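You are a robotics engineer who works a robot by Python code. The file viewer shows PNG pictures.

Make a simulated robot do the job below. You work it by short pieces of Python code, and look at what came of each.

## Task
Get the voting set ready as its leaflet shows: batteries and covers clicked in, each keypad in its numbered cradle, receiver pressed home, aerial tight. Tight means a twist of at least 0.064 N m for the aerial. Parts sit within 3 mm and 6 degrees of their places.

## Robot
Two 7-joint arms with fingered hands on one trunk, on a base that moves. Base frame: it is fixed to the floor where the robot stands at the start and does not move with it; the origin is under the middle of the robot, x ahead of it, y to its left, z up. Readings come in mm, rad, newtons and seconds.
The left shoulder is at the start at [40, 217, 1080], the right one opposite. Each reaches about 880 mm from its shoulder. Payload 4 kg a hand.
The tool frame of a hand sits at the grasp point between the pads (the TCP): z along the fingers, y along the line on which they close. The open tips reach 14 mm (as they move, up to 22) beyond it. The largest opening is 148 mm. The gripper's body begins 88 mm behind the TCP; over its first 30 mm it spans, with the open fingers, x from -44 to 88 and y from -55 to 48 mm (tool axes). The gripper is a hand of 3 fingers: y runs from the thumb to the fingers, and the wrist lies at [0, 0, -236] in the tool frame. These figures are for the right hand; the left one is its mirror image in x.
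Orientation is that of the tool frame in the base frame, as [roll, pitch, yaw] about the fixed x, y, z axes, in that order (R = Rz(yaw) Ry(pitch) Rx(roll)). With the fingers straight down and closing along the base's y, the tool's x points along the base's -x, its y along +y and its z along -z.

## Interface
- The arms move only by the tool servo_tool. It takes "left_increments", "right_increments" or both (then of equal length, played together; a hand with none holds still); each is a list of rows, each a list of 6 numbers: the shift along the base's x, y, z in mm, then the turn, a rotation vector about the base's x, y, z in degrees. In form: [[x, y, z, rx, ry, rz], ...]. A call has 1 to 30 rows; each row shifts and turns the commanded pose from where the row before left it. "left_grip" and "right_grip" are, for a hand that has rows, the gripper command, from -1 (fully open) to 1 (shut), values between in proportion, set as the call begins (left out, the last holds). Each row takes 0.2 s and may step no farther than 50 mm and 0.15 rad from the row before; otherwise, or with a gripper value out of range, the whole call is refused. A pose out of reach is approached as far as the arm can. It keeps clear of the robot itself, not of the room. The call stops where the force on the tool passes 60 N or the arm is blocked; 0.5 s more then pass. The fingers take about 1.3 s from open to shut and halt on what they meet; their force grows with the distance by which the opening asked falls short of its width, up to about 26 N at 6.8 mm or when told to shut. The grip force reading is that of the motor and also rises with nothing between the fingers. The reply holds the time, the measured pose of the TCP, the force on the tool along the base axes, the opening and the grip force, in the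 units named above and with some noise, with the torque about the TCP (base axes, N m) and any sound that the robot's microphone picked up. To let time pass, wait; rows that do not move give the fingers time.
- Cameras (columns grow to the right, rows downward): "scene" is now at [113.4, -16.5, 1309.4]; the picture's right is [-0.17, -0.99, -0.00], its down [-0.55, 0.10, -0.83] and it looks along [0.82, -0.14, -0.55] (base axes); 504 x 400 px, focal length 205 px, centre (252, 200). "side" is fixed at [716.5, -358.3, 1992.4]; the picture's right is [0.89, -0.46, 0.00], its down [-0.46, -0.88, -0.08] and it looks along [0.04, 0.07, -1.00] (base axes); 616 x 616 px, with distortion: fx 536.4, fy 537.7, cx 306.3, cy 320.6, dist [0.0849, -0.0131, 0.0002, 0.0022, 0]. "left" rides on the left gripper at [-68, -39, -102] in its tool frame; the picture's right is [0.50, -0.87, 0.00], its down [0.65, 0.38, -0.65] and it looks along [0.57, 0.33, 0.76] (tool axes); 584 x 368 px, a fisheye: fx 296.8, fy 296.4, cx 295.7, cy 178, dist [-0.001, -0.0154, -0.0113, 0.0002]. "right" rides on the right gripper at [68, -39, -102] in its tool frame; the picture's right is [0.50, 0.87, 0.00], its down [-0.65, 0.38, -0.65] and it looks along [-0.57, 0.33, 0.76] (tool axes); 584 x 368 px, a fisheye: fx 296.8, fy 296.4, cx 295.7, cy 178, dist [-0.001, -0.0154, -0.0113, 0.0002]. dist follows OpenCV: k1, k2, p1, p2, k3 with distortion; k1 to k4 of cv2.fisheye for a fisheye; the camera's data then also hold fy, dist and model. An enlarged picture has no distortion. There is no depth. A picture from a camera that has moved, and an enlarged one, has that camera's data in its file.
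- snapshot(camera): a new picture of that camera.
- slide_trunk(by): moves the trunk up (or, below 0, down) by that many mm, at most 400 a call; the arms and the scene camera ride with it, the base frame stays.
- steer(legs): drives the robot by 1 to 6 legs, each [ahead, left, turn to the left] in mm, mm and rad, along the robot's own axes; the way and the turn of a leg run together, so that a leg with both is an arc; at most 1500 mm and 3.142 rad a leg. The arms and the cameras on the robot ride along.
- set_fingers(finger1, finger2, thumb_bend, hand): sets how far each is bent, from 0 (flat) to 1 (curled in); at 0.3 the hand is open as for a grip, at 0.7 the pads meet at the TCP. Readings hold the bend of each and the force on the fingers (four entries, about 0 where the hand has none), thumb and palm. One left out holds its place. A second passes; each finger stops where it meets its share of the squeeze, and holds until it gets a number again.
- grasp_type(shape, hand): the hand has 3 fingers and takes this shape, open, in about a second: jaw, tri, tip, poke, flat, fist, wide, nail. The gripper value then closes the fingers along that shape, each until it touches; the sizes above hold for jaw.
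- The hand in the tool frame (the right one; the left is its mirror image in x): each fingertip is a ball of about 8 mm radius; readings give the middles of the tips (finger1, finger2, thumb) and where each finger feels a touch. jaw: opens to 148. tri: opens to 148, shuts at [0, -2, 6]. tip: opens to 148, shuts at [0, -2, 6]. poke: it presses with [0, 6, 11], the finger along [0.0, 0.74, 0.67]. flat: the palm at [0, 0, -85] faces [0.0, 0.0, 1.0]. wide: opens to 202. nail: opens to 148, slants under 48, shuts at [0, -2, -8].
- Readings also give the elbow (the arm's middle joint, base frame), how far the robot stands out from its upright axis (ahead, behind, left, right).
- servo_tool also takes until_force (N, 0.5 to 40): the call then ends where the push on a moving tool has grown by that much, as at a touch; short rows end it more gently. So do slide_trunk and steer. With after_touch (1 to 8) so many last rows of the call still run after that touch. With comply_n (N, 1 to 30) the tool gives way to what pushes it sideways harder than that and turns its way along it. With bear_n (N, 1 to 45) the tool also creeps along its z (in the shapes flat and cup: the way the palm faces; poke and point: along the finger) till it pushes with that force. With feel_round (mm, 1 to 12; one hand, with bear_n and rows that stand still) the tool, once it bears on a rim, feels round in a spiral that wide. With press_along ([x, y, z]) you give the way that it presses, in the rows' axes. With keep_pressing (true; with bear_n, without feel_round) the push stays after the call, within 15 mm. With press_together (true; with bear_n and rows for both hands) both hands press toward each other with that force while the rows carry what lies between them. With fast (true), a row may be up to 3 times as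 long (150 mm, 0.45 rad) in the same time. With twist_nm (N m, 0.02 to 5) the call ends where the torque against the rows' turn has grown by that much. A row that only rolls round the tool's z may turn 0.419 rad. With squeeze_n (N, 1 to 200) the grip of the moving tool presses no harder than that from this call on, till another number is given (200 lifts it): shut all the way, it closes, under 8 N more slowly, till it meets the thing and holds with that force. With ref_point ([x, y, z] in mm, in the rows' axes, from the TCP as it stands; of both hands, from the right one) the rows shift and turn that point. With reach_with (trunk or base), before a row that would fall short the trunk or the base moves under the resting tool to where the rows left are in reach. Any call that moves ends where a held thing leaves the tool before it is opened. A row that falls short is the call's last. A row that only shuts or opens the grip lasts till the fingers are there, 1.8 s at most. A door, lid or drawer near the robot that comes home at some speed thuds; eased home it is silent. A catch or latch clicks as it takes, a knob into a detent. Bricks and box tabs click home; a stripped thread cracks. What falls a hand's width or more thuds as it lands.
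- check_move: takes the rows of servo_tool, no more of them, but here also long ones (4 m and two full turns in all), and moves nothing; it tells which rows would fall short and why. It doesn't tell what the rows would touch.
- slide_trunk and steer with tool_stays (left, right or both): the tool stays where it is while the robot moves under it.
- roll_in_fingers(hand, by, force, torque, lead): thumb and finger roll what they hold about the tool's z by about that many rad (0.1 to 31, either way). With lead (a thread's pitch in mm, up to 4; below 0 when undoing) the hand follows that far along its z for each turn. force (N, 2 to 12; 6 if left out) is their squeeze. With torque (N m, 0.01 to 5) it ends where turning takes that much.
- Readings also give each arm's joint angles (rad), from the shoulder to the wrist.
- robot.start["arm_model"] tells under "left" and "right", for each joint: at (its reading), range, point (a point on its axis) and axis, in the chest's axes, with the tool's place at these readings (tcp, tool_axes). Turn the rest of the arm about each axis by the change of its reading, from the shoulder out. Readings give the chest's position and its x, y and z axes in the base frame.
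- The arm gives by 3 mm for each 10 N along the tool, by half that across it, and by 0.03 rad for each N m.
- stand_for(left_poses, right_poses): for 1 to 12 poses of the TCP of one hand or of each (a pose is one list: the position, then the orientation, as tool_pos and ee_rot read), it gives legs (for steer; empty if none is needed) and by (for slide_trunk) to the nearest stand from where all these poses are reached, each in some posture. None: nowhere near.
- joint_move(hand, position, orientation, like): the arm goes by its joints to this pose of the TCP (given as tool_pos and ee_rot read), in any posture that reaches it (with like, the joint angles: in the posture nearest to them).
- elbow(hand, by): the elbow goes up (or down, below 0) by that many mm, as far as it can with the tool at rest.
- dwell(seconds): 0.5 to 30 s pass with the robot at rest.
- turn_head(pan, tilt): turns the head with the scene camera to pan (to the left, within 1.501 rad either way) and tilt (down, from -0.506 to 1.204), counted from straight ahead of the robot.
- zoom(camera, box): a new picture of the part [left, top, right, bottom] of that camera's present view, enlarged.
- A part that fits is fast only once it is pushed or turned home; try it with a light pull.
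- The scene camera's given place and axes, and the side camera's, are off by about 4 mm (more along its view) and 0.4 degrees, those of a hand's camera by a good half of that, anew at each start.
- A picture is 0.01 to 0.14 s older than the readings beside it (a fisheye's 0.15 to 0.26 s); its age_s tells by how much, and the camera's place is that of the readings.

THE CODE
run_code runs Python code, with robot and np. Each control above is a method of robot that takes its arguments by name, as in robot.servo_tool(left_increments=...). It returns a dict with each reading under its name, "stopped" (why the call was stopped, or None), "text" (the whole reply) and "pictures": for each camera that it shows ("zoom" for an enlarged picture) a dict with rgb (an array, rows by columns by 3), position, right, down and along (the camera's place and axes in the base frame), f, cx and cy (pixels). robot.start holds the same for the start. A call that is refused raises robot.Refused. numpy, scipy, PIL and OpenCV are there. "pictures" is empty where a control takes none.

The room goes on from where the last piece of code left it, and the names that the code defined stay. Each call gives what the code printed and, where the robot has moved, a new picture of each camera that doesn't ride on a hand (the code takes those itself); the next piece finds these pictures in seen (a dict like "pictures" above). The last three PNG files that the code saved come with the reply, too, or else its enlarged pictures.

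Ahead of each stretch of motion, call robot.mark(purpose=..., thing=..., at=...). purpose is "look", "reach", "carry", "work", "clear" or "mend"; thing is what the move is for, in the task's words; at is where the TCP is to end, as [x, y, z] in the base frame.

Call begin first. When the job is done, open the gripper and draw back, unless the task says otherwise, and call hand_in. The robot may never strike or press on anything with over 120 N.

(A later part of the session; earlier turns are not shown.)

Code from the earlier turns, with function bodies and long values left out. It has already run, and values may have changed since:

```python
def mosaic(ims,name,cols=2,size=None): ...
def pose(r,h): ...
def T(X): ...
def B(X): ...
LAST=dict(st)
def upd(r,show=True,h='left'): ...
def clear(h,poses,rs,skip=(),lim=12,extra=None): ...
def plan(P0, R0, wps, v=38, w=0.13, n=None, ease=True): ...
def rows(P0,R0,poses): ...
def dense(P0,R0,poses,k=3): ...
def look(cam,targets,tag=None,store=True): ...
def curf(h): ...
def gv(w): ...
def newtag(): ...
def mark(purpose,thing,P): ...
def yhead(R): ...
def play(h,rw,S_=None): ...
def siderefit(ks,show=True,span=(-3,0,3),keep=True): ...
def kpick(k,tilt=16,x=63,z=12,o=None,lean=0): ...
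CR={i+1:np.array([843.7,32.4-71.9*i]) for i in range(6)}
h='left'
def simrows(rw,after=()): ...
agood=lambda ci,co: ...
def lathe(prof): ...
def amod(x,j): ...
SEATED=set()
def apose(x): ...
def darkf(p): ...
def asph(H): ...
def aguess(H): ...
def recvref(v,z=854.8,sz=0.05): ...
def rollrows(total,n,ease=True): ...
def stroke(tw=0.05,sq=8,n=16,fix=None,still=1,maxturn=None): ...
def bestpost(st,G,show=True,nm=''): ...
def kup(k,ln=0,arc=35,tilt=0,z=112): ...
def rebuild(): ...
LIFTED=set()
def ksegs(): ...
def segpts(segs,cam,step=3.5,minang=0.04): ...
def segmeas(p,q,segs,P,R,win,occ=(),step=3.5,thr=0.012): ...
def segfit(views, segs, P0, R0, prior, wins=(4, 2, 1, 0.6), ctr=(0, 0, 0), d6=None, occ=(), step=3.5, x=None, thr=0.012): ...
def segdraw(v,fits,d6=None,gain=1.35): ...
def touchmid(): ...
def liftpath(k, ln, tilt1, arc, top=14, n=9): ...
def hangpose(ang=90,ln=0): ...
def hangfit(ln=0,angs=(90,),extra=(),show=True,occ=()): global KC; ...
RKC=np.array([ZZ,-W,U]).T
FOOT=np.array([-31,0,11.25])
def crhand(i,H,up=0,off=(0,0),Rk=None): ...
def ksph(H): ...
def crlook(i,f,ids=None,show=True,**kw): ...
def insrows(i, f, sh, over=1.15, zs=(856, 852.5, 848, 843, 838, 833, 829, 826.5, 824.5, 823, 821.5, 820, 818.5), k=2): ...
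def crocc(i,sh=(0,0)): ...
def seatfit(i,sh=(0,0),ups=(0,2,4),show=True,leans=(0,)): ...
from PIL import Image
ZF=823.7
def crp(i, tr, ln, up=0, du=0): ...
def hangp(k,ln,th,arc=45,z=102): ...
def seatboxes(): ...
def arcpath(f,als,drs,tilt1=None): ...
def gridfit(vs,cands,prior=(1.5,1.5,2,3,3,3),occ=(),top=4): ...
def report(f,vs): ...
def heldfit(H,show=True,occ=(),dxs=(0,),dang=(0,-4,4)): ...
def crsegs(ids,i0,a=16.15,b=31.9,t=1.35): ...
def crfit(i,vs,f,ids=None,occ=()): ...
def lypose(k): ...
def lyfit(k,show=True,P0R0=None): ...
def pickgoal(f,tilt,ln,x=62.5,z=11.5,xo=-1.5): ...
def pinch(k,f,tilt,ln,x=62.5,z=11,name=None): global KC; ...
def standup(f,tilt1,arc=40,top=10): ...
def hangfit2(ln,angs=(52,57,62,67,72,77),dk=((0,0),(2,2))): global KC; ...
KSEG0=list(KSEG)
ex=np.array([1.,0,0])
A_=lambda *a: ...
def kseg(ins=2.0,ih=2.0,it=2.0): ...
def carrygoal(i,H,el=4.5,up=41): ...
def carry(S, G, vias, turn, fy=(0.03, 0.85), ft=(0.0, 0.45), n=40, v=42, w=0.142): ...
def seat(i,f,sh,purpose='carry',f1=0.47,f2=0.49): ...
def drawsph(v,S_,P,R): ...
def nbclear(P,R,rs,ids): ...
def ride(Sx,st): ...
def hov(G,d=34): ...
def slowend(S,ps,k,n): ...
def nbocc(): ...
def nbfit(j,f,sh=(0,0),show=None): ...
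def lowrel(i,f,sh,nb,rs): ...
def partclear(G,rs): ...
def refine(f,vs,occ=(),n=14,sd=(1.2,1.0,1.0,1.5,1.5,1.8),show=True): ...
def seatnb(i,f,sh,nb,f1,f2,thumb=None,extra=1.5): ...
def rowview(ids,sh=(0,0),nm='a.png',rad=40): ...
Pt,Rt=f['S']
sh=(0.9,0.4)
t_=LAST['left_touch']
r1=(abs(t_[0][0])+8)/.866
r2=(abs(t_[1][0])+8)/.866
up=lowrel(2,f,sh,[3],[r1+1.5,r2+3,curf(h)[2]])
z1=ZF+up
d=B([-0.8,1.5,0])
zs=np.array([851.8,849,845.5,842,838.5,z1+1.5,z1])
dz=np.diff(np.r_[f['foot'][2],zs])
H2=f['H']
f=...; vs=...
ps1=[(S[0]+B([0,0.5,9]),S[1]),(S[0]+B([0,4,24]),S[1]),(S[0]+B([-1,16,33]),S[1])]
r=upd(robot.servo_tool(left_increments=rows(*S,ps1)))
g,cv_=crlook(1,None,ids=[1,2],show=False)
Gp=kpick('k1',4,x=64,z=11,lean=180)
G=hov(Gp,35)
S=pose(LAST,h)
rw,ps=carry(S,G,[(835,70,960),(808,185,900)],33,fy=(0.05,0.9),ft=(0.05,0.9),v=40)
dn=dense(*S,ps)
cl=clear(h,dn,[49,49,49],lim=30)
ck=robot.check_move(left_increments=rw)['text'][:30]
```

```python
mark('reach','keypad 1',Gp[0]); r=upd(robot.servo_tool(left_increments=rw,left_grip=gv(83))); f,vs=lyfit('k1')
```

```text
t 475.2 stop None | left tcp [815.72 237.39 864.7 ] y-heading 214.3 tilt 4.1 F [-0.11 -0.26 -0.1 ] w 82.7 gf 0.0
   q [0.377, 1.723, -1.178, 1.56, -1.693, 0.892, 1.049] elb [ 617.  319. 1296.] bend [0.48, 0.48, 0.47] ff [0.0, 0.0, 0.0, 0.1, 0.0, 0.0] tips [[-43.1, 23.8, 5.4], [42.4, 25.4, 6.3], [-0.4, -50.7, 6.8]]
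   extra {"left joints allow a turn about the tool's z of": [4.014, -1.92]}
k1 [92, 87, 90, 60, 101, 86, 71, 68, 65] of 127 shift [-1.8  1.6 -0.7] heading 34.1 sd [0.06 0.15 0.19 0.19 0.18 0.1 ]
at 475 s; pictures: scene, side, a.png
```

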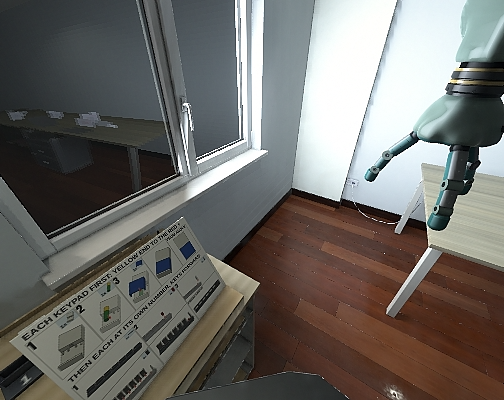

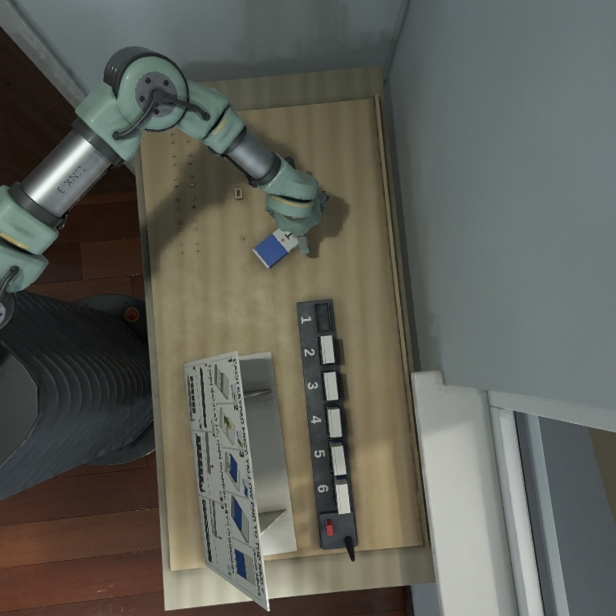

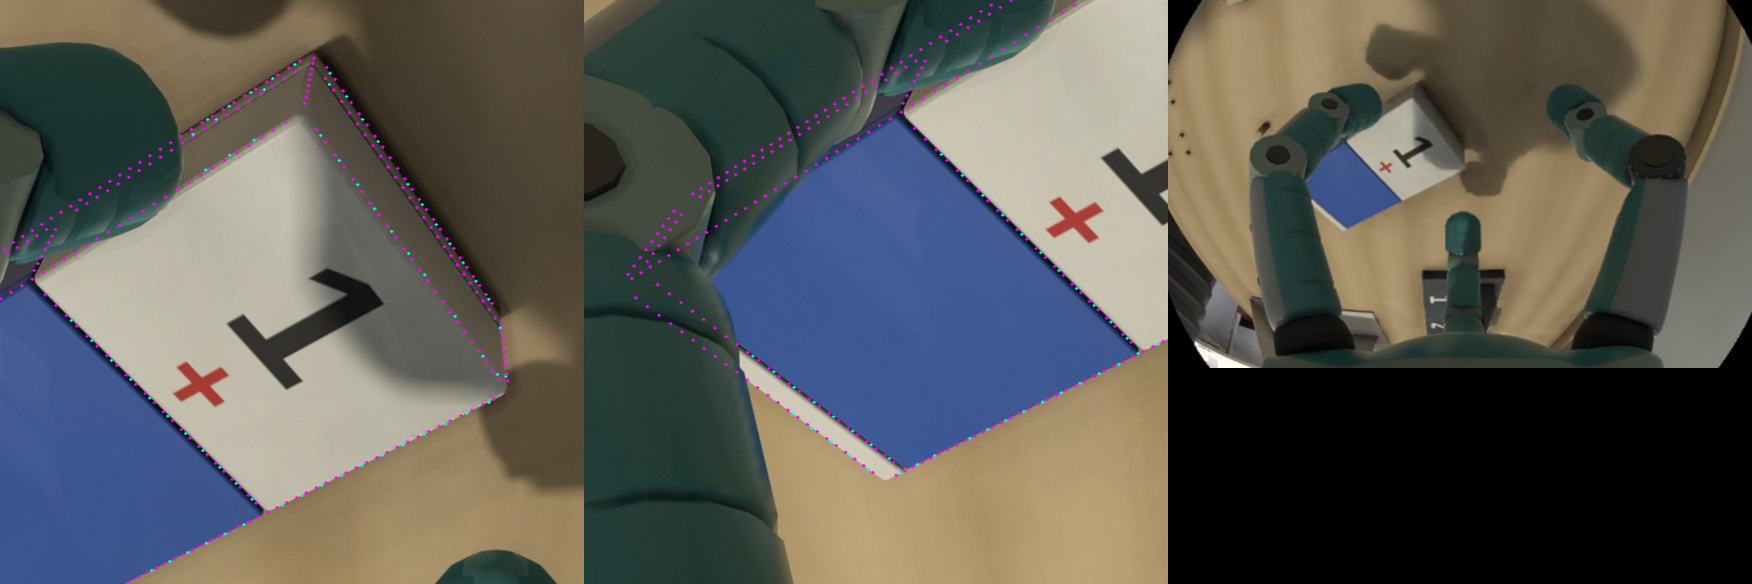

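```python
f2,vs=pinch('k1',f,4,180,x=64.5,z=12)
```

```text
t 477.1 stop None | left tcp [814.52 235.82 831.4 ] y-heading 214.3 tilt 4.1 F [ 0.22  0.52 -0.3 ] w 82.7 gf 0.1
   q [0.356, 1.656, -1.204, 1.506, -1.695, 0.824, 1.072] elb [ 625.  312. 1272.] bend [0.48, 0.48, 0.47] ff [0.0, 0.0, 0.0, 0.0, 0.0, 0.0] tips [[-43.1, 23.8, 5.4], [42.4, 25.4, 6.3], [-0.4, -50.7, 6.8]]
   extra {"left joints allow a turn about the tool's z of": [4.014, -1.92]}
t 478.5 stop None | left tcp [814.8  235.94 831.3 ] y-heading 214.3 tilt 4.0 F [-1.36  0.42  0.8 ] w 59.1 gf 5.5
   q [0.356, 1.655, -1.204, 1.506, -1.695, 0.824, 1.072] elb [ 625.  312. 1272.] bend [0.55, 0.53, 0.48] ff [5.2, 5.0, 0.1, 0.0, 0.1, 0.1] tips [[-31.6, 18.1, 6.1], [34.9, 17.0, 6.9], [-0.4, -50.7, 6.8]]
   extra {'left_mean force': [-0.27, 0.12, 0.08], 'left_touch': [[-25.5, 18.0, 5.8], [28.4, 17.2, 6.8], None], 'right_mean force': [0.04, 0.1, -0.01]}
k1 [49, 17, 22, 50, 47, 49, 78, 78, 65] of 106 shift [ 5.2  0.3 -0. ] heading 33.3 sd [0.06 0.18 0.17 0.16 0.22 0.13]
n 78 of 106 foot [724.1 175.2 822.2] lean (u,w) deg [56.7 33.3] keys face 350.0 contacts [array([60.7, 26.5, 13. ]), array([ 62.5, -27.4,  11.9])]
KC [61.61 -0.47 12.44]
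at 478 s; pictures: scene, side, a.png
```

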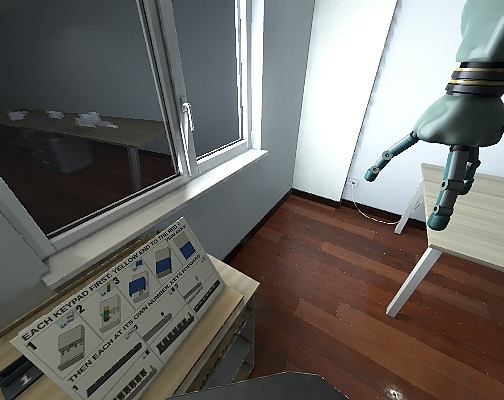

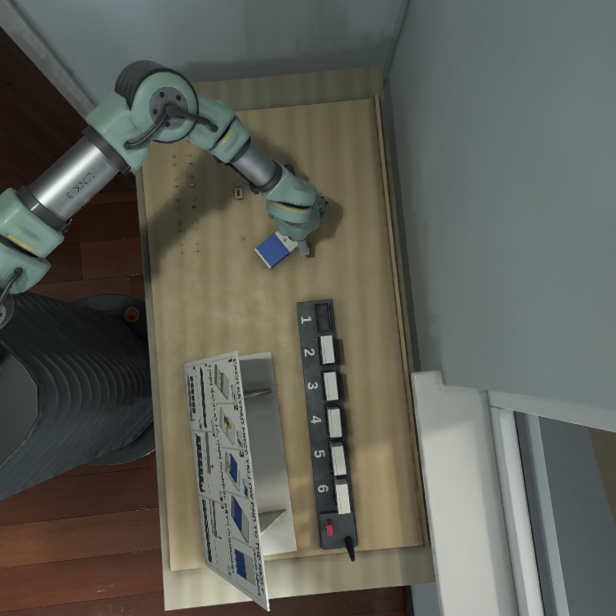

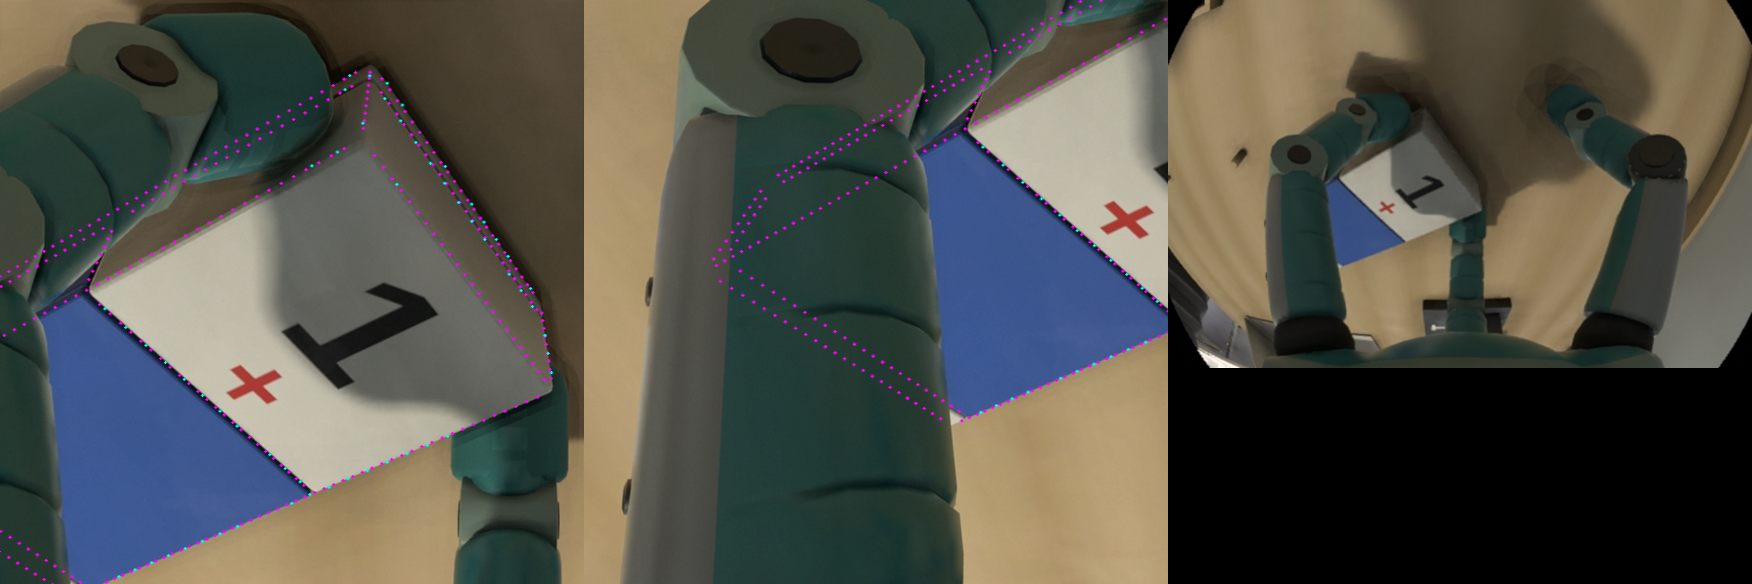

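```python
rw,ps=standup(f2,-22,arc=30,top=10)
print(clear(h,dense(*f2['S'],ps),curf(h),skip=('k1',)),robot.check_move(left_increments=rw)['text'][:30]); simrows(rw)
LIFTED.add('k1'); rebuild(); seatboxes()
mark('carry','keypad 1',ps[-1][0]); r=upd(robot.servo_tool(left_increments=rw))
f,vs=hangfit2(180,angs=(58,63,68,73,78)); f=refine(f,vs,n=12)
```

```text
{'table': (4.7, 0, 10)} every row is in reach
left fin
  sim [ 0.44  1.64 -1.07  1.18 -1.38  1.54  0.32] e0 lf283 mg0.91 ew318 [ 624.  315. 1267.]
t 480.7 stop None | left tcp [789.67 218.83 915.7 ] y-heading 214.3 tilt 22.2 F [-0.74 -0.84 -0.7 ] w 57.9 gf 3.2
   q [0.417, 1.669, -1.082, 1.22, -1.328, 1.494, 0.326] elb [ 624.  313. 1281.] bend [0.57, 0.54, 0.48] ff [3.3, 3.3, 0.1, 0.0, 0.0, 0.0] tips [[-27.0, 18.0, 5.9], [33.9, 15.6, 7.4], [-0.4, -50.7, 6.8]]
   extra {'left_touch': [[-23.5, 17.9, 5.7], [30.4, 15.6, 6.7], None], "left joints allow a turn about the tool's z of": [3.316, -2.618]}
[(267, 388), (213, 395), (259, 386), (140, 409)]
n 267 of 388 foot [758.5 196.3 824. ] lean (u,w) deg [11.9  6.3] keys face 35.7 contacts [array([63.5, 27.4, 13.3]), array([ 63.4, -26.6,  12.4])]
theta 76.5
[(273, 388), (258, 388), (269, 388), (250, 388), (272, 388), (269, 388)]
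n 273 of 388 foot [758.4 196.3 824. ] lean (u,w) deg [11.9  6.3] keys face 35.7 contacts [array([63.5, 27.4, 13.3]), array([ 63.4, -26.6,  12.4])]
at 481 s; pictures: scene, side, a.png
```

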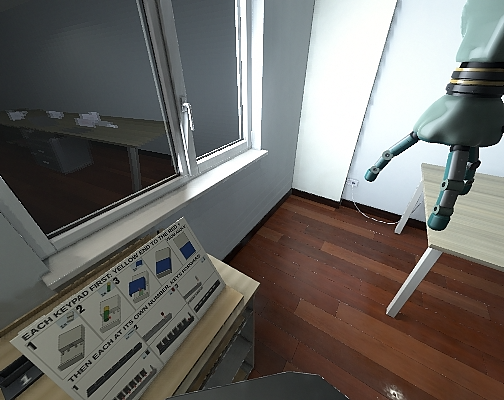

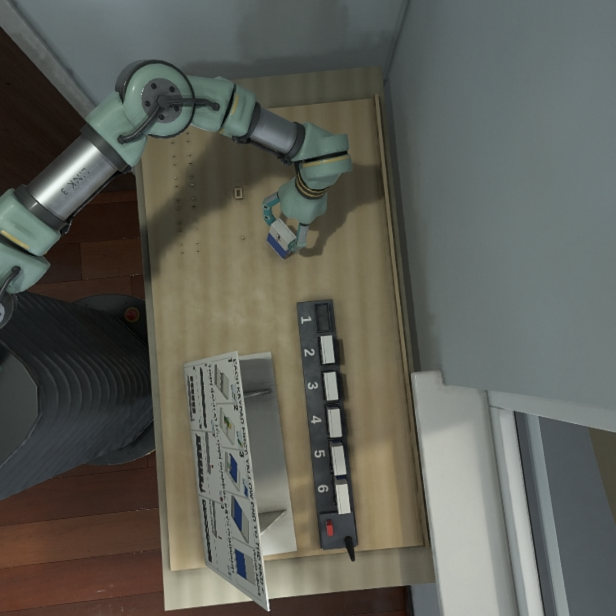

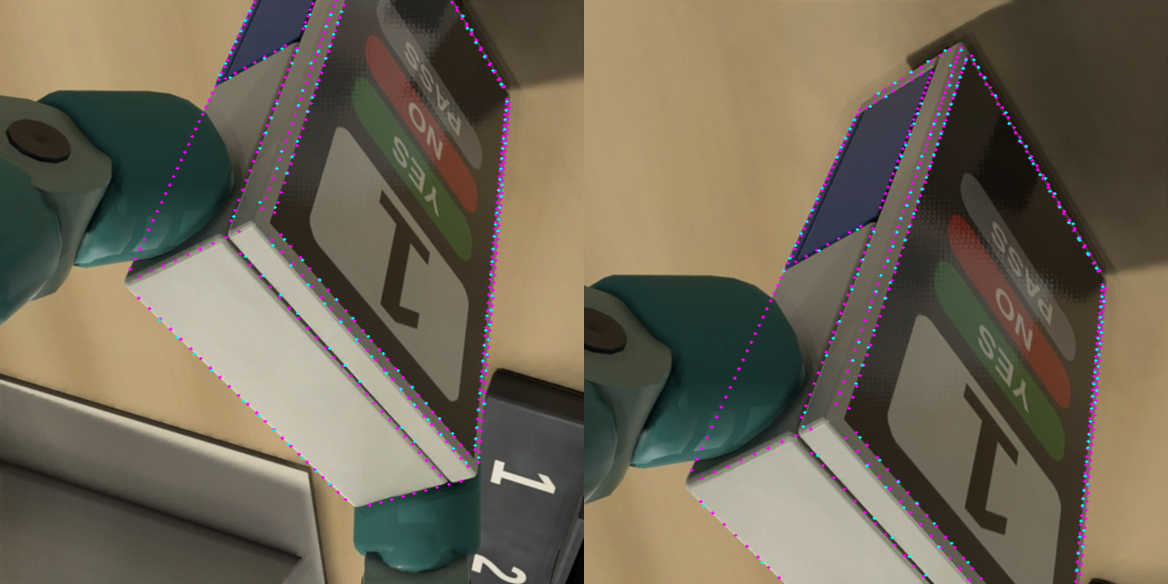

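```python
Pt,Rt=f['S']; KC=f['R'].T@(Pt+Rt@touchmid()-f['P']); H1=f['H']; S=pose(LAST,h); G=carrygoal(1,H1,el=3.0,up=39); print(T(G[0]),yhead(G[1]),T(-G[1][:,2]))
rw,ps=carry(S,G,[(790,180,942),(820,105,960)],-214,fy=(0.0,0.96),ft=(0.0,0.5),v=30,w=0.143,n=60)
dn=dense(*S,ps); cl=clear(h,dn[3:],curf(h),extra=ksph(H1),lim=25); ck=robot.check_move(left_increments=rw)['text'][:30]; print(cl,ck); simrows(rw,after=[(crhand(1,H1,up=15),[],None)])
if min(v_[0] for v_ in cl.values())>6 and ck.startswith('every'):
    mark('carry','keypad 1',G[0]); r=upd(robot.servo_tool(left_increments=rw))
    f,vs=heldfit(H1,dxs=(0,2),dang=(0,-3,3),occ=nbocc(),show=False); f=refine(f,vs,occ=nbocc(),n=10); g,cv_=crlook(1,f); g4,i4=nbfit(2,f)
```

```text
[827.91  28.86 959.49] 358.4871777910368 [-0.1  -0.02  0.99]
29 rows, max step 9 mm 0.139 rad
{'table': (11.7, 0, 36), 'cradles': (7.5, 83, 36), 'seat2': (14.9, 83, 44)} every row is in reach
left fin
  sim [ 0.82  1.4  -0.92  1.73 -2.36  1.78 -2.59] e0 lf173 mg0.42 ew314 [ 658.  261. 1217.]
   0      [ 0.74  1.4  -0.93  1.76 -2.39  1.66 -2.48] e0 lf148 mg0.47 sp0.06 [ 655.  264. 1212.]
t 487.0 stop None | left tcp [829.15  29.17 958.6 ] y-heading 358.3 tilt 5.7 F [ 0.89 -0.61 -0.9 ] w 57.6 gf 3.0
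   q [0.742, 1.415, -0.846, 1.756, -2.349, 1.77, -2.58] elb [ 656.  263. 1219.] bend [0.57, 0.54, 0.48] ff [3.4, 3.4, 0.0, 0.0, 0.0, 0.1] tips [[-27.0, 18.0, 5.9], [33.9, 15.6, 7.4], [-0.4, -50.7, 6.8]]
   extra {'left_touch': [[-23.5, 18.1, 5.2], [30.8, 15.8, 6.8], None], "left joints allow a turn about the tool's z of": [0.349, -5.934]}
[(265, 386), (270, 386), (211, 375), (207, 374)]
n 270 of 386 foot [845.8  33.9 858. ] lean (u,w) deg [-0.4  0.3] keys face 180.2 contacts [array([65.2, 28.1, 12.7]), array([ 64.9, -26.3,  12.2])]
[(263, 386), (265, 386), (259, 384), (274, 386), (269, 386), (258, 386)]
n 274 of 386 foot [845.8  33.9 857.9] lean (u,w) deg [-0.3  0.3] keys face 180.2 contacts [array([65.4, 28.1, 12.6]), array([ 65. , -26.2,  12.1])]
cradle 1 [(np.float64(0.94), [0.7, 0.3, -0.3, 0.1]), (np.float64(0.92), [2.2, 0.3, -0.2, 0.1]), (np.float64(0.88), [0.8, -0.9, -0.5, 0.1]), (np.float64(0.86), [2.2, -0.9, -0.3, 0.1])]
seated 2 [138, 182, 142, 137, 194, 123, 207, 198, 155] of 253 foot-CR [ 1.5 -0.   0.4] top-CR [ 0.6 -0.2  0.3] sd [0.1  0.04 0.27]
at 487 s; pictures: scene, side, a.png, b.png
```

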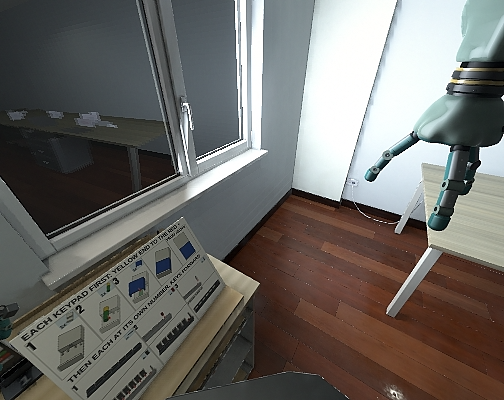

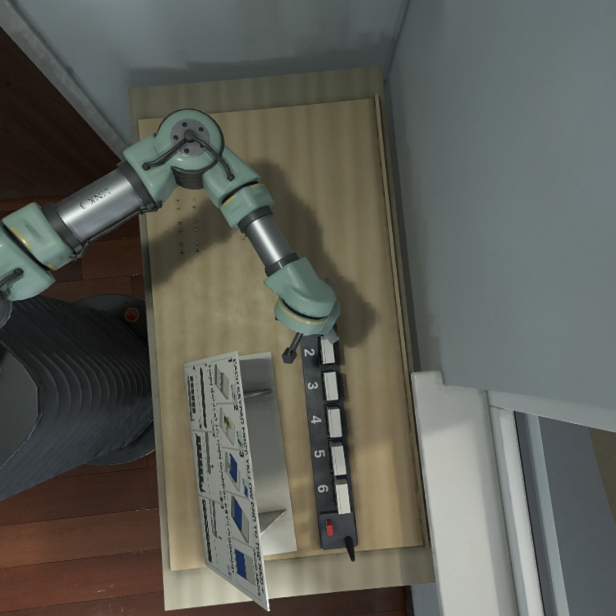

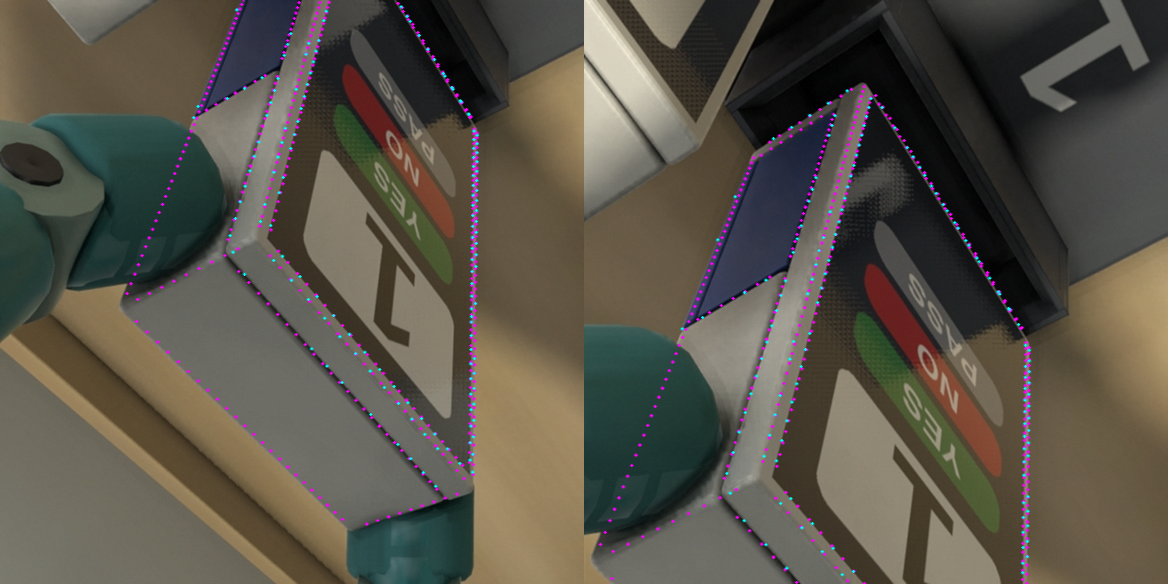

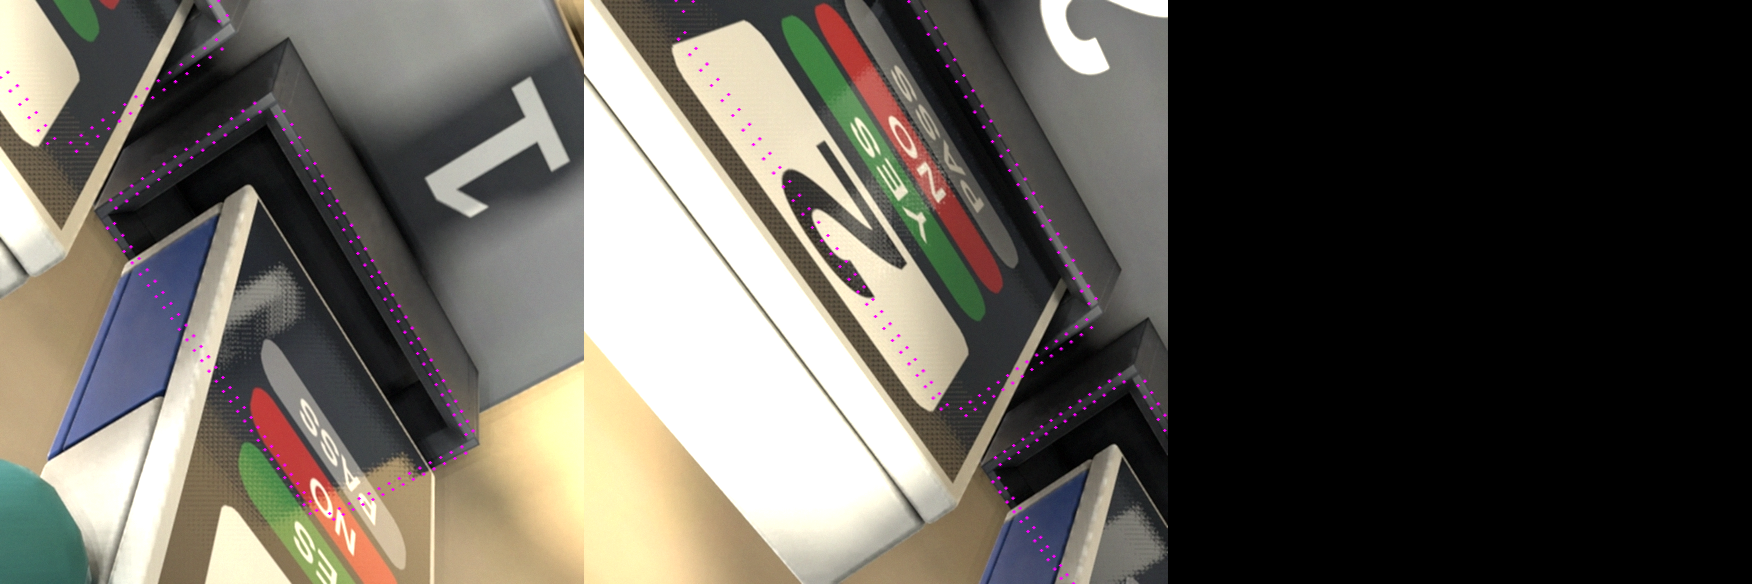

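```python
sh=(0.9,0.2); Pt,Rt=f['S']; KC=f['R'].T@(Pt+Rt@touchmid()-f['P']); t_=LAST['left_touch']; r1=(abs(t_[0][0])+8)/.866; r2=(abs(t_[1][0])+8)/.866; up=lowrel(1,f,sh,[2],[r1+2.5,r2+2,curf(h)[2]]); z1=ZF+up; print(up)
d=B([-0.9,-1.2,0]); zs=np.array([855,851.5,848,844.5,841,z1+2,z1]); dz=np.diff(np.r_[f['foot'][2],zs]); rw=[[float(d[0]*a),float(d[1]*a),float(z),0,0,0] for a,z in zip([0.7,0.3,0,0,0,0,0],dz)]
mark('carry','keypad 1',play(h,rw)[-1][0]); r=upd(robot.servo_tool(left_increments=rw,until_force=3.0))
H1=f['H']; f,vs=heldfit(H1,dxs=(0,-2),dang=(0,-1.5,1.5),occ=nbocc()+crocc(1,sh)); Image.open('a.png').save('b.png')
if r['stopped'] is None and abs(f['foot'][2]-z1)<2.5:
    mark('clear','keypad 1',pose(LAST,h)[0]); r=upd(robot.set_fingers(finger1=0.535,finger2=0.47,hand='left'))
    f,vs=seatfit(1,sh,ups=(1,3,8),leans=(0,))
```

```text
14.0
t 488.8 stop None | left tcp [827.87  28.87 938.8 ] y-heading 358.4 tilt 5.7 F [ 0.59 -0.41  0.1 ] w 57.6 gf 3.5
   q [0.705, 1.4, -0.857, 1.745, -2.347, 1.712, -2.546] elb [ 657.  261. 1212.] bend [0.57, 0.54, 0.48] ff [3.4, 3.5, 0.0, 0.1, 0.0, 0.1] tips [[-27.0, 18.0, 5.9], [33.9, 15.6, 7.4], [-0.4, -50.7, 6.8]]
   extra {'left_touch': [[-23.4, 18.2, 6.9], [31.5, 16.5, 6.8], None], "left joints allow a turn about the tool's z of": [0.524, -5.934]}
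[(214, 307), (211, 307), (199, 308), (197, 308)]
n 214 of 307 foot [845.5  32.8 838.3] lean (u,w) deg [-0.6 -0.3] keys face 180.2 contacts [array([63.5, 27.7, 13.1]), array([ 64.2, -27.2,  13. ])]
t 490.1 stop None | left tcp [827.87  28.87 938.6 ] y-heading 358.5 tilt 5.8 F [0.04 0.45 0.1 ] w 61.6 gf 0.2
   q [0.703, 1.4, -0.855, 1.745, -2.347, 1.709, -2.545] elb [ 657.  261. 1212.] bend [0.53, 0.47, 0.48] ff [0.5, 0.1, 0.0, 0.0, 0.0, 0.0] tips [[-33.4, 18.4, 6.0], [44.5, 25.3, 6.0], [-0.4, -50.7, 6.8]]
   extra {'left_mean force': [0.01, 0.34, -0.19], 'left_touch': [[-40.1, 17.2, 10.8], None, None], 'right_mean force': [-0.03, 0.02, 0.0]}
[199, 195, 180] of 313 foot [844.4  33.  823. ] top [844.1  32.6 927. ] lean [-0.2 -0.2] keys face 179.8 sd [0.29 0.36 0.44 0.25 0.21 0.18]
at 490 s; pictures: scene, side, b.png, a.png
```

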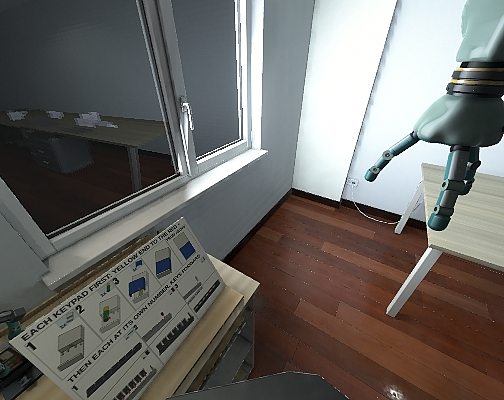

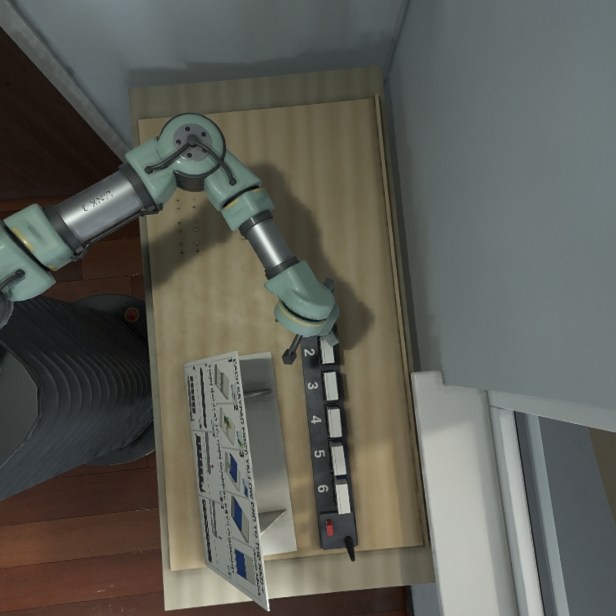

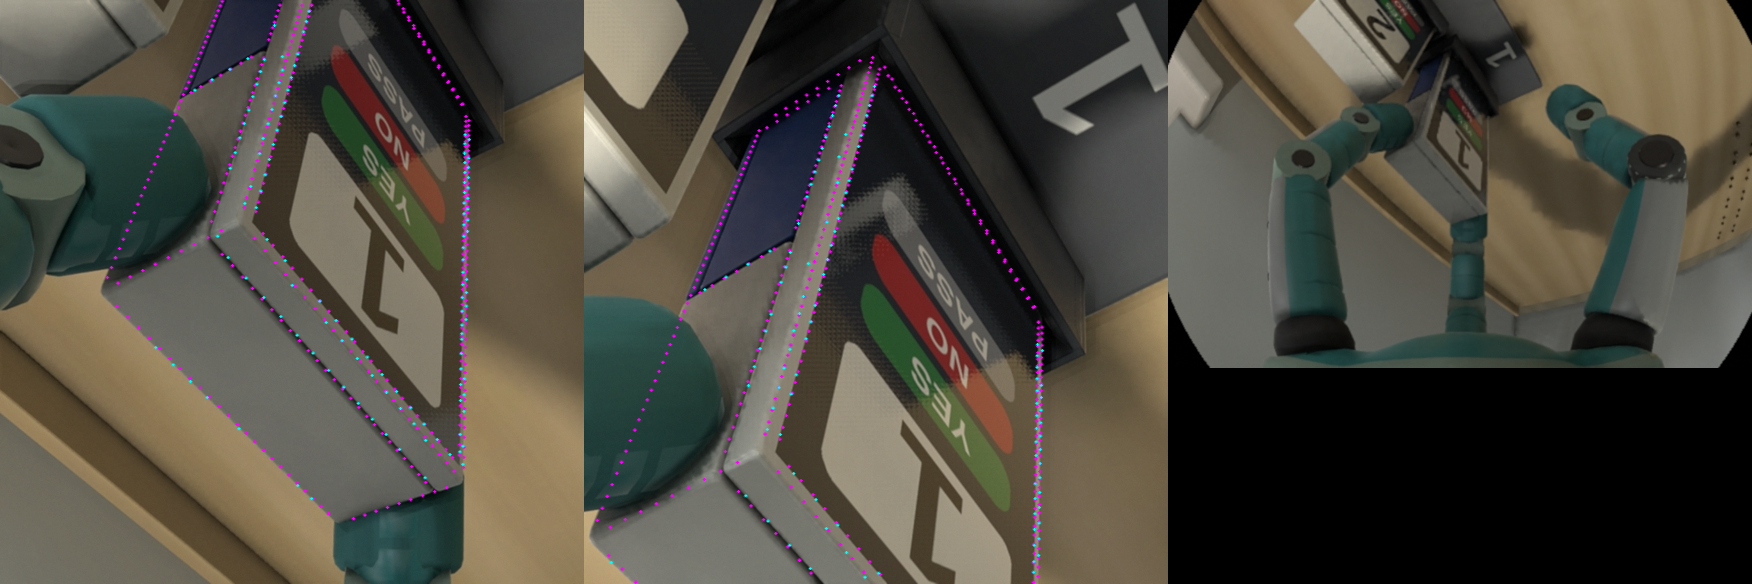

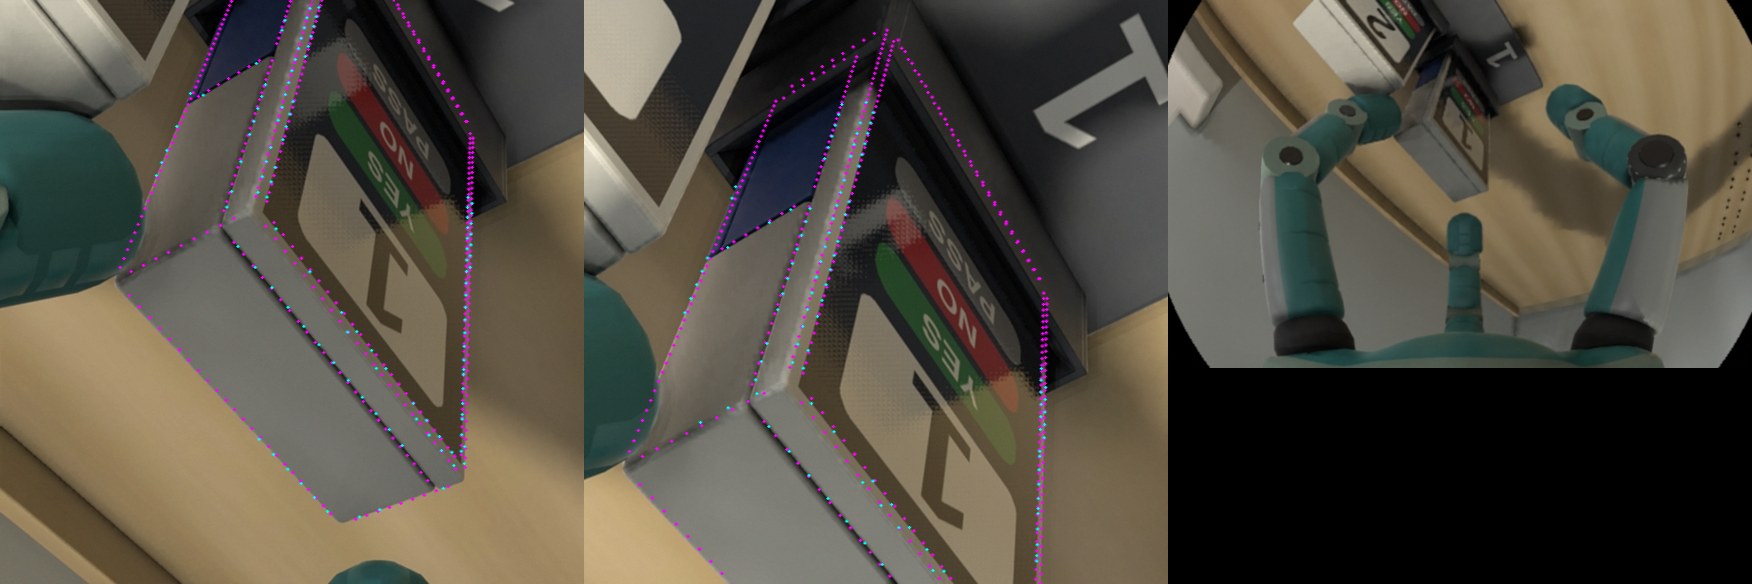

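```python
SEATED.append(1) if isinstance(SEATED,list) else SEATED.add(1)
LIFTED.discard('k1'); rebuild(); seatboxes()
S=pose(LAST,h); ps1=[(S[0]+B([0,1.5,9]),S[1]),(S[0]+B([-1,3,26]),S[1]),(S[0]+B([-4,8,42]),S[1])]
Gend=(S[0]+B([-70,130,130]),S[1])
mark('clear','keypad 1',Gend[0]); r=upd(robot.servo_tool(left_increments=rows(*S,ps1)))
f,vs=seatfit(1,sh,ups=(1,3),leans=(0,)); g2,i2=nbfit(2,f,sh)
S=pose(LAST,h); ps=plan(*S,[(S[0]+B([-20,40,50]),S[1]),Gend],v=32); rw=rows(*S,ps)
print(len(rw),clear(h,dense(*S,ps),[82,82,82],lim=40),robot.check_move(left_increments=rw)['text'][:30]); simrows(rw)
r=upd(robot.servo_tool(left_increments=rw,left_grip=-1))
vs,full=look('side',[('a',(CR[1][0],CR[1][1]-36,900),85),('b',(CR[3][0],CR[3][1]-36,900),85),('c',(CR[5][0],CR[5][1]-36,900),85),('d',(835,-400,880),70)],newtag())
mosaic([np.clip(v_['rgb']*1.5,0,255).astype(np.uint8) for v_ in vs],'b.png',cols=2)
```

```text
t 491.3 stop None | left tcp [823.74  37.55 980.2 ] y-heading 358.5 tilt 5.8 F [0.15 0.17 0.  ] w 62.1 gf 0.1
   q [0.768, 1.454, -0.836, 1.792, -2.334, 1.81, -2.594] elb [ 652.  272. 1234.] bend [0.53, 0.47, 0.48] ff [0.1, 0.0, 0.0, 0.1, 0.1, 0.0] tips [[-33.4, 18.4, 6.0], [44.5, 25.3, 6.0], [-0.4, -50.7, 6.8]]
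   extra {"left joints allow a turn about the tool's z of": [0.349, -5.934]}
[255, 258] of 360 foot [844.   33.  825.1] top [843.8  33.  929.1] lean [-0.2 -0. ] keys face 179.3 sd [0.3  0.3  0.55 0.25 0.27 0.17]
seated 2 [130, 118, 120, 108, 120, 104, 111, 118, 113] of 206 foot-CR [1.2 0.9 2.3] top-CR [-0.1  0.7  2.3] sd [0.57 0.2  0.7 ]
7 {} every row is in reach
left fin
  sim [ 0.86  1.94 -0.98  2.02 -1.97  1.61 -2.66] e0 lf193 mg0.34 ew365 [ 555.  365. 1347.]
t 493.1 stop None | left tcp [ 759.2   157.87 1067.9 ] y-heading 358.4 tilt 5.9 F [ 0.22  0.52 -0.5 ] w 146.6 gf 0.1
   q [0.895, 1.948, -1.0, 2.039, -1.976, 1.628, -2.667] elb [ 555.  367. 1347.] bend [0.3, 0.3, 0.31] ff [0.0, 0.1, 0.0, 0.0, 0.0, 0.1] tips [[-70.4, 40.2, 6.2], [71.3, 40.6, 5.6], [-0.2, -82.4, 6.0]]
   extra {"left joints allow a turn about the tool's z of": [0.349, -5.934]}
at 493 s; pictures: scene, side, a.png, b.png
```

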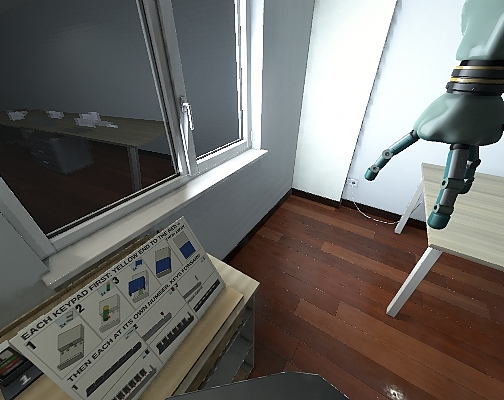

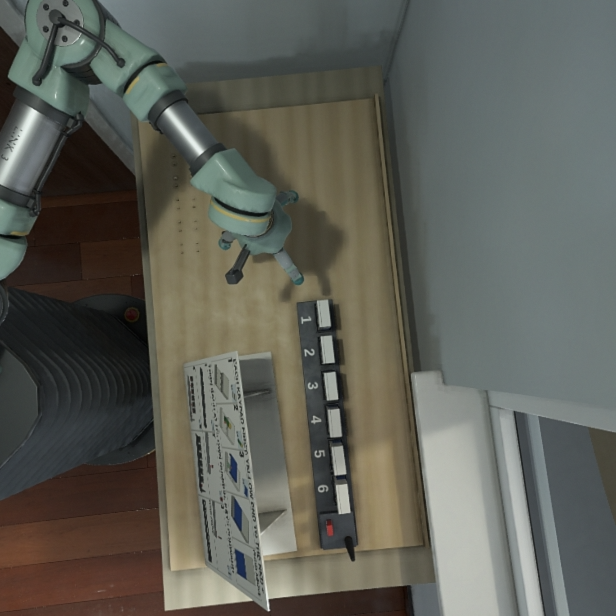

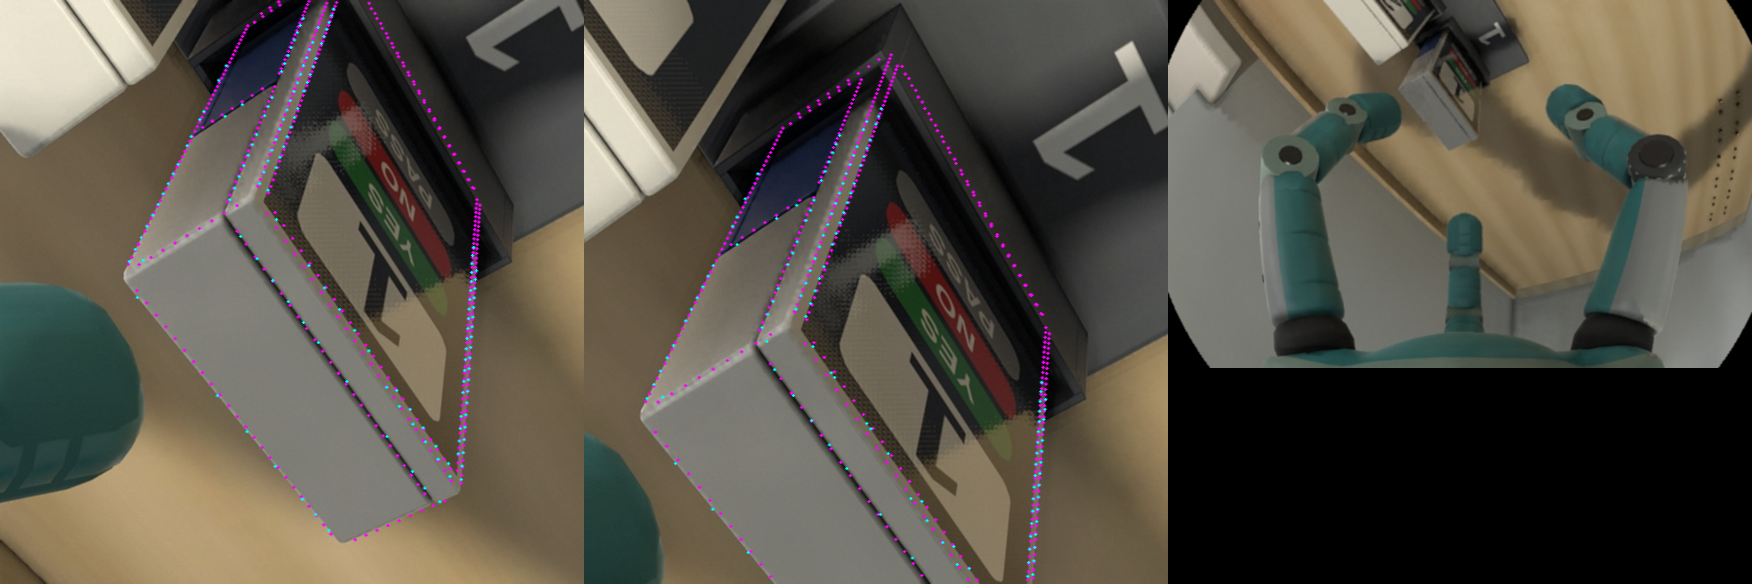

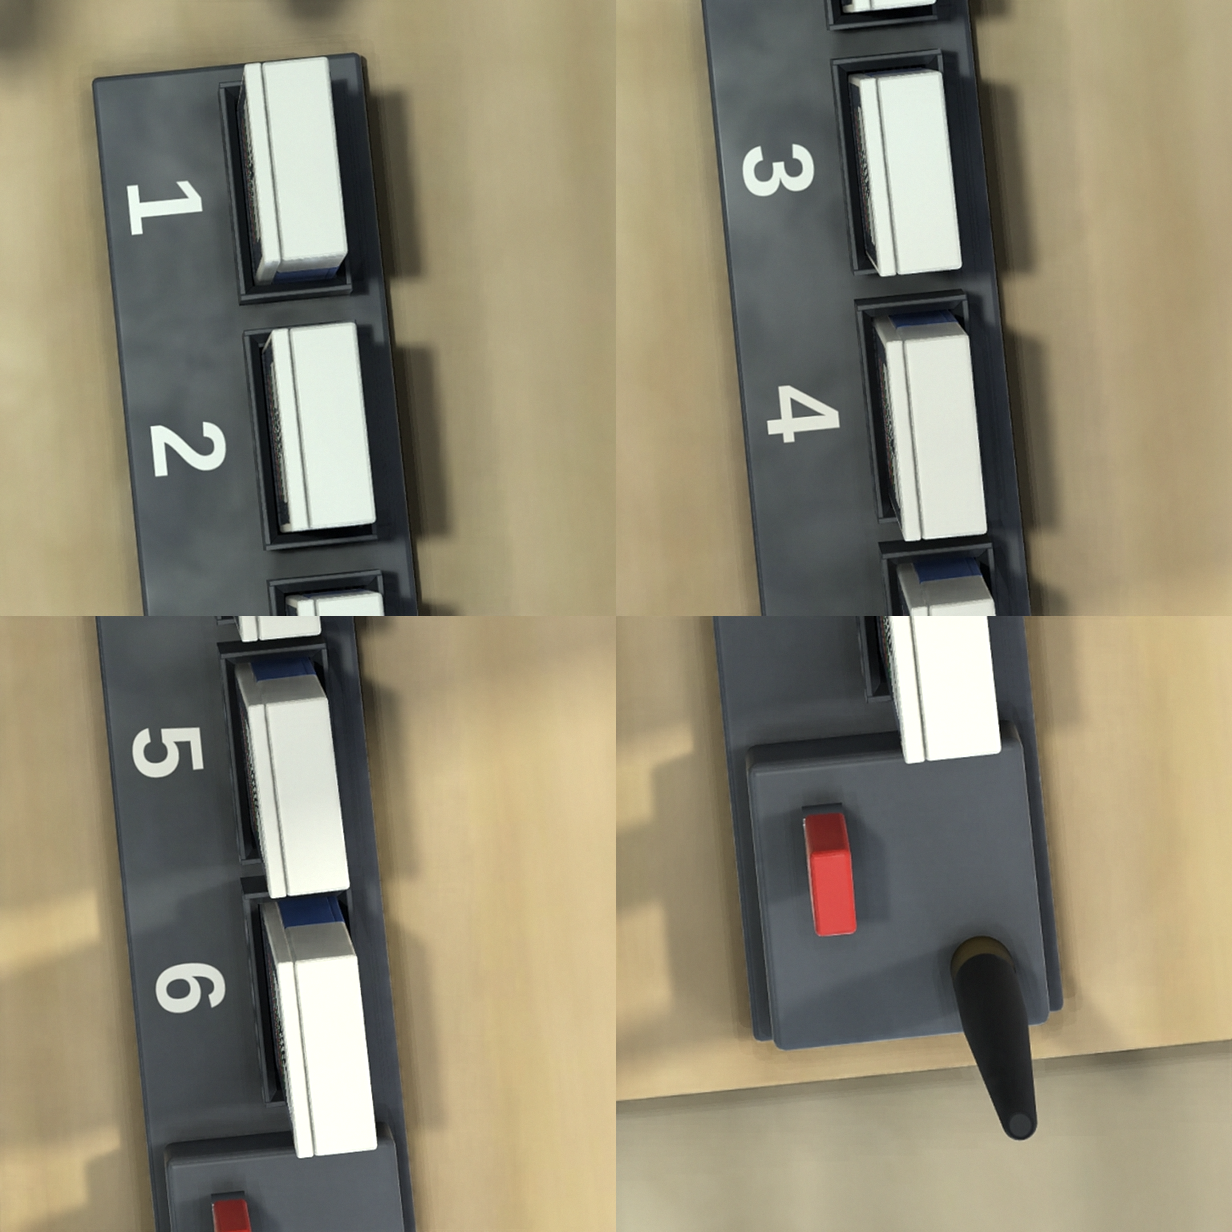

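```python
z=robot.zoom(camera='scene',box=[10,215,230,400])['pictures']['zoom']; Image.fromarray(np.clip(z['rgb']*1.5,0,255).astype(np.uint8)).resize((1300,int(1300*z['rgb'].shape[0]/z['rgb'].shape[1])),Image.BICUBIC).save('a.png')
top=[s_ for s_ in KSEG0 if abs(s_[0][0]-72.8)<0.3 and abs(s_[1][0]-72.8)<0.3]; top=[(a,b,[ex]) for a,b,_ in top]
vs,full=look('side',[('k%d'%j,(CR[j][0],CR[j][1],927),45) for j in range(1,7)],newtag()); ims=[]
for j,v_ in zip(range(1,7),vs):
    P0=B([CR[j][0],CR[j][1],ZF])-RKC@FOOT; g=segfit([v_],top,P0,RKC,(3,3,0.05,0.05,0.05,3),ctr=(73,0,11.25),wins=(3,2,1.2,0.8)); print(j,g['n'],g['vis'],'top offset u,w',g['x'][:2].round(1),'turn',g['x'][5].round(1)); ims.append(segdraw(v_,[(top,g)],gain=1.1))
mosaic(ims,'b.png',cols=3)
Image.fromarray(robot.snapshot(camera='left')['pictures']['left']['rgb']).save('c.png')
```

```text
1 14 38 top offset u,w [1.  0.4] turn 0.2
2 18 38 top offset u,w [ 1.3 -0.4] turn 0.1
3 14 38 top offset u,w [ 0.9 -0.6] turn 0.4
4 11 38 top offset u,w [ 0.4 -0.1] turn -1.6
5 13 38 top offset u,w [0.5 0.5] turn 2.2
6 22 38 top offset u,w [1.5 0.7] turn 0.4
at 493 s; pictures: a.png, b.png, c.png
```

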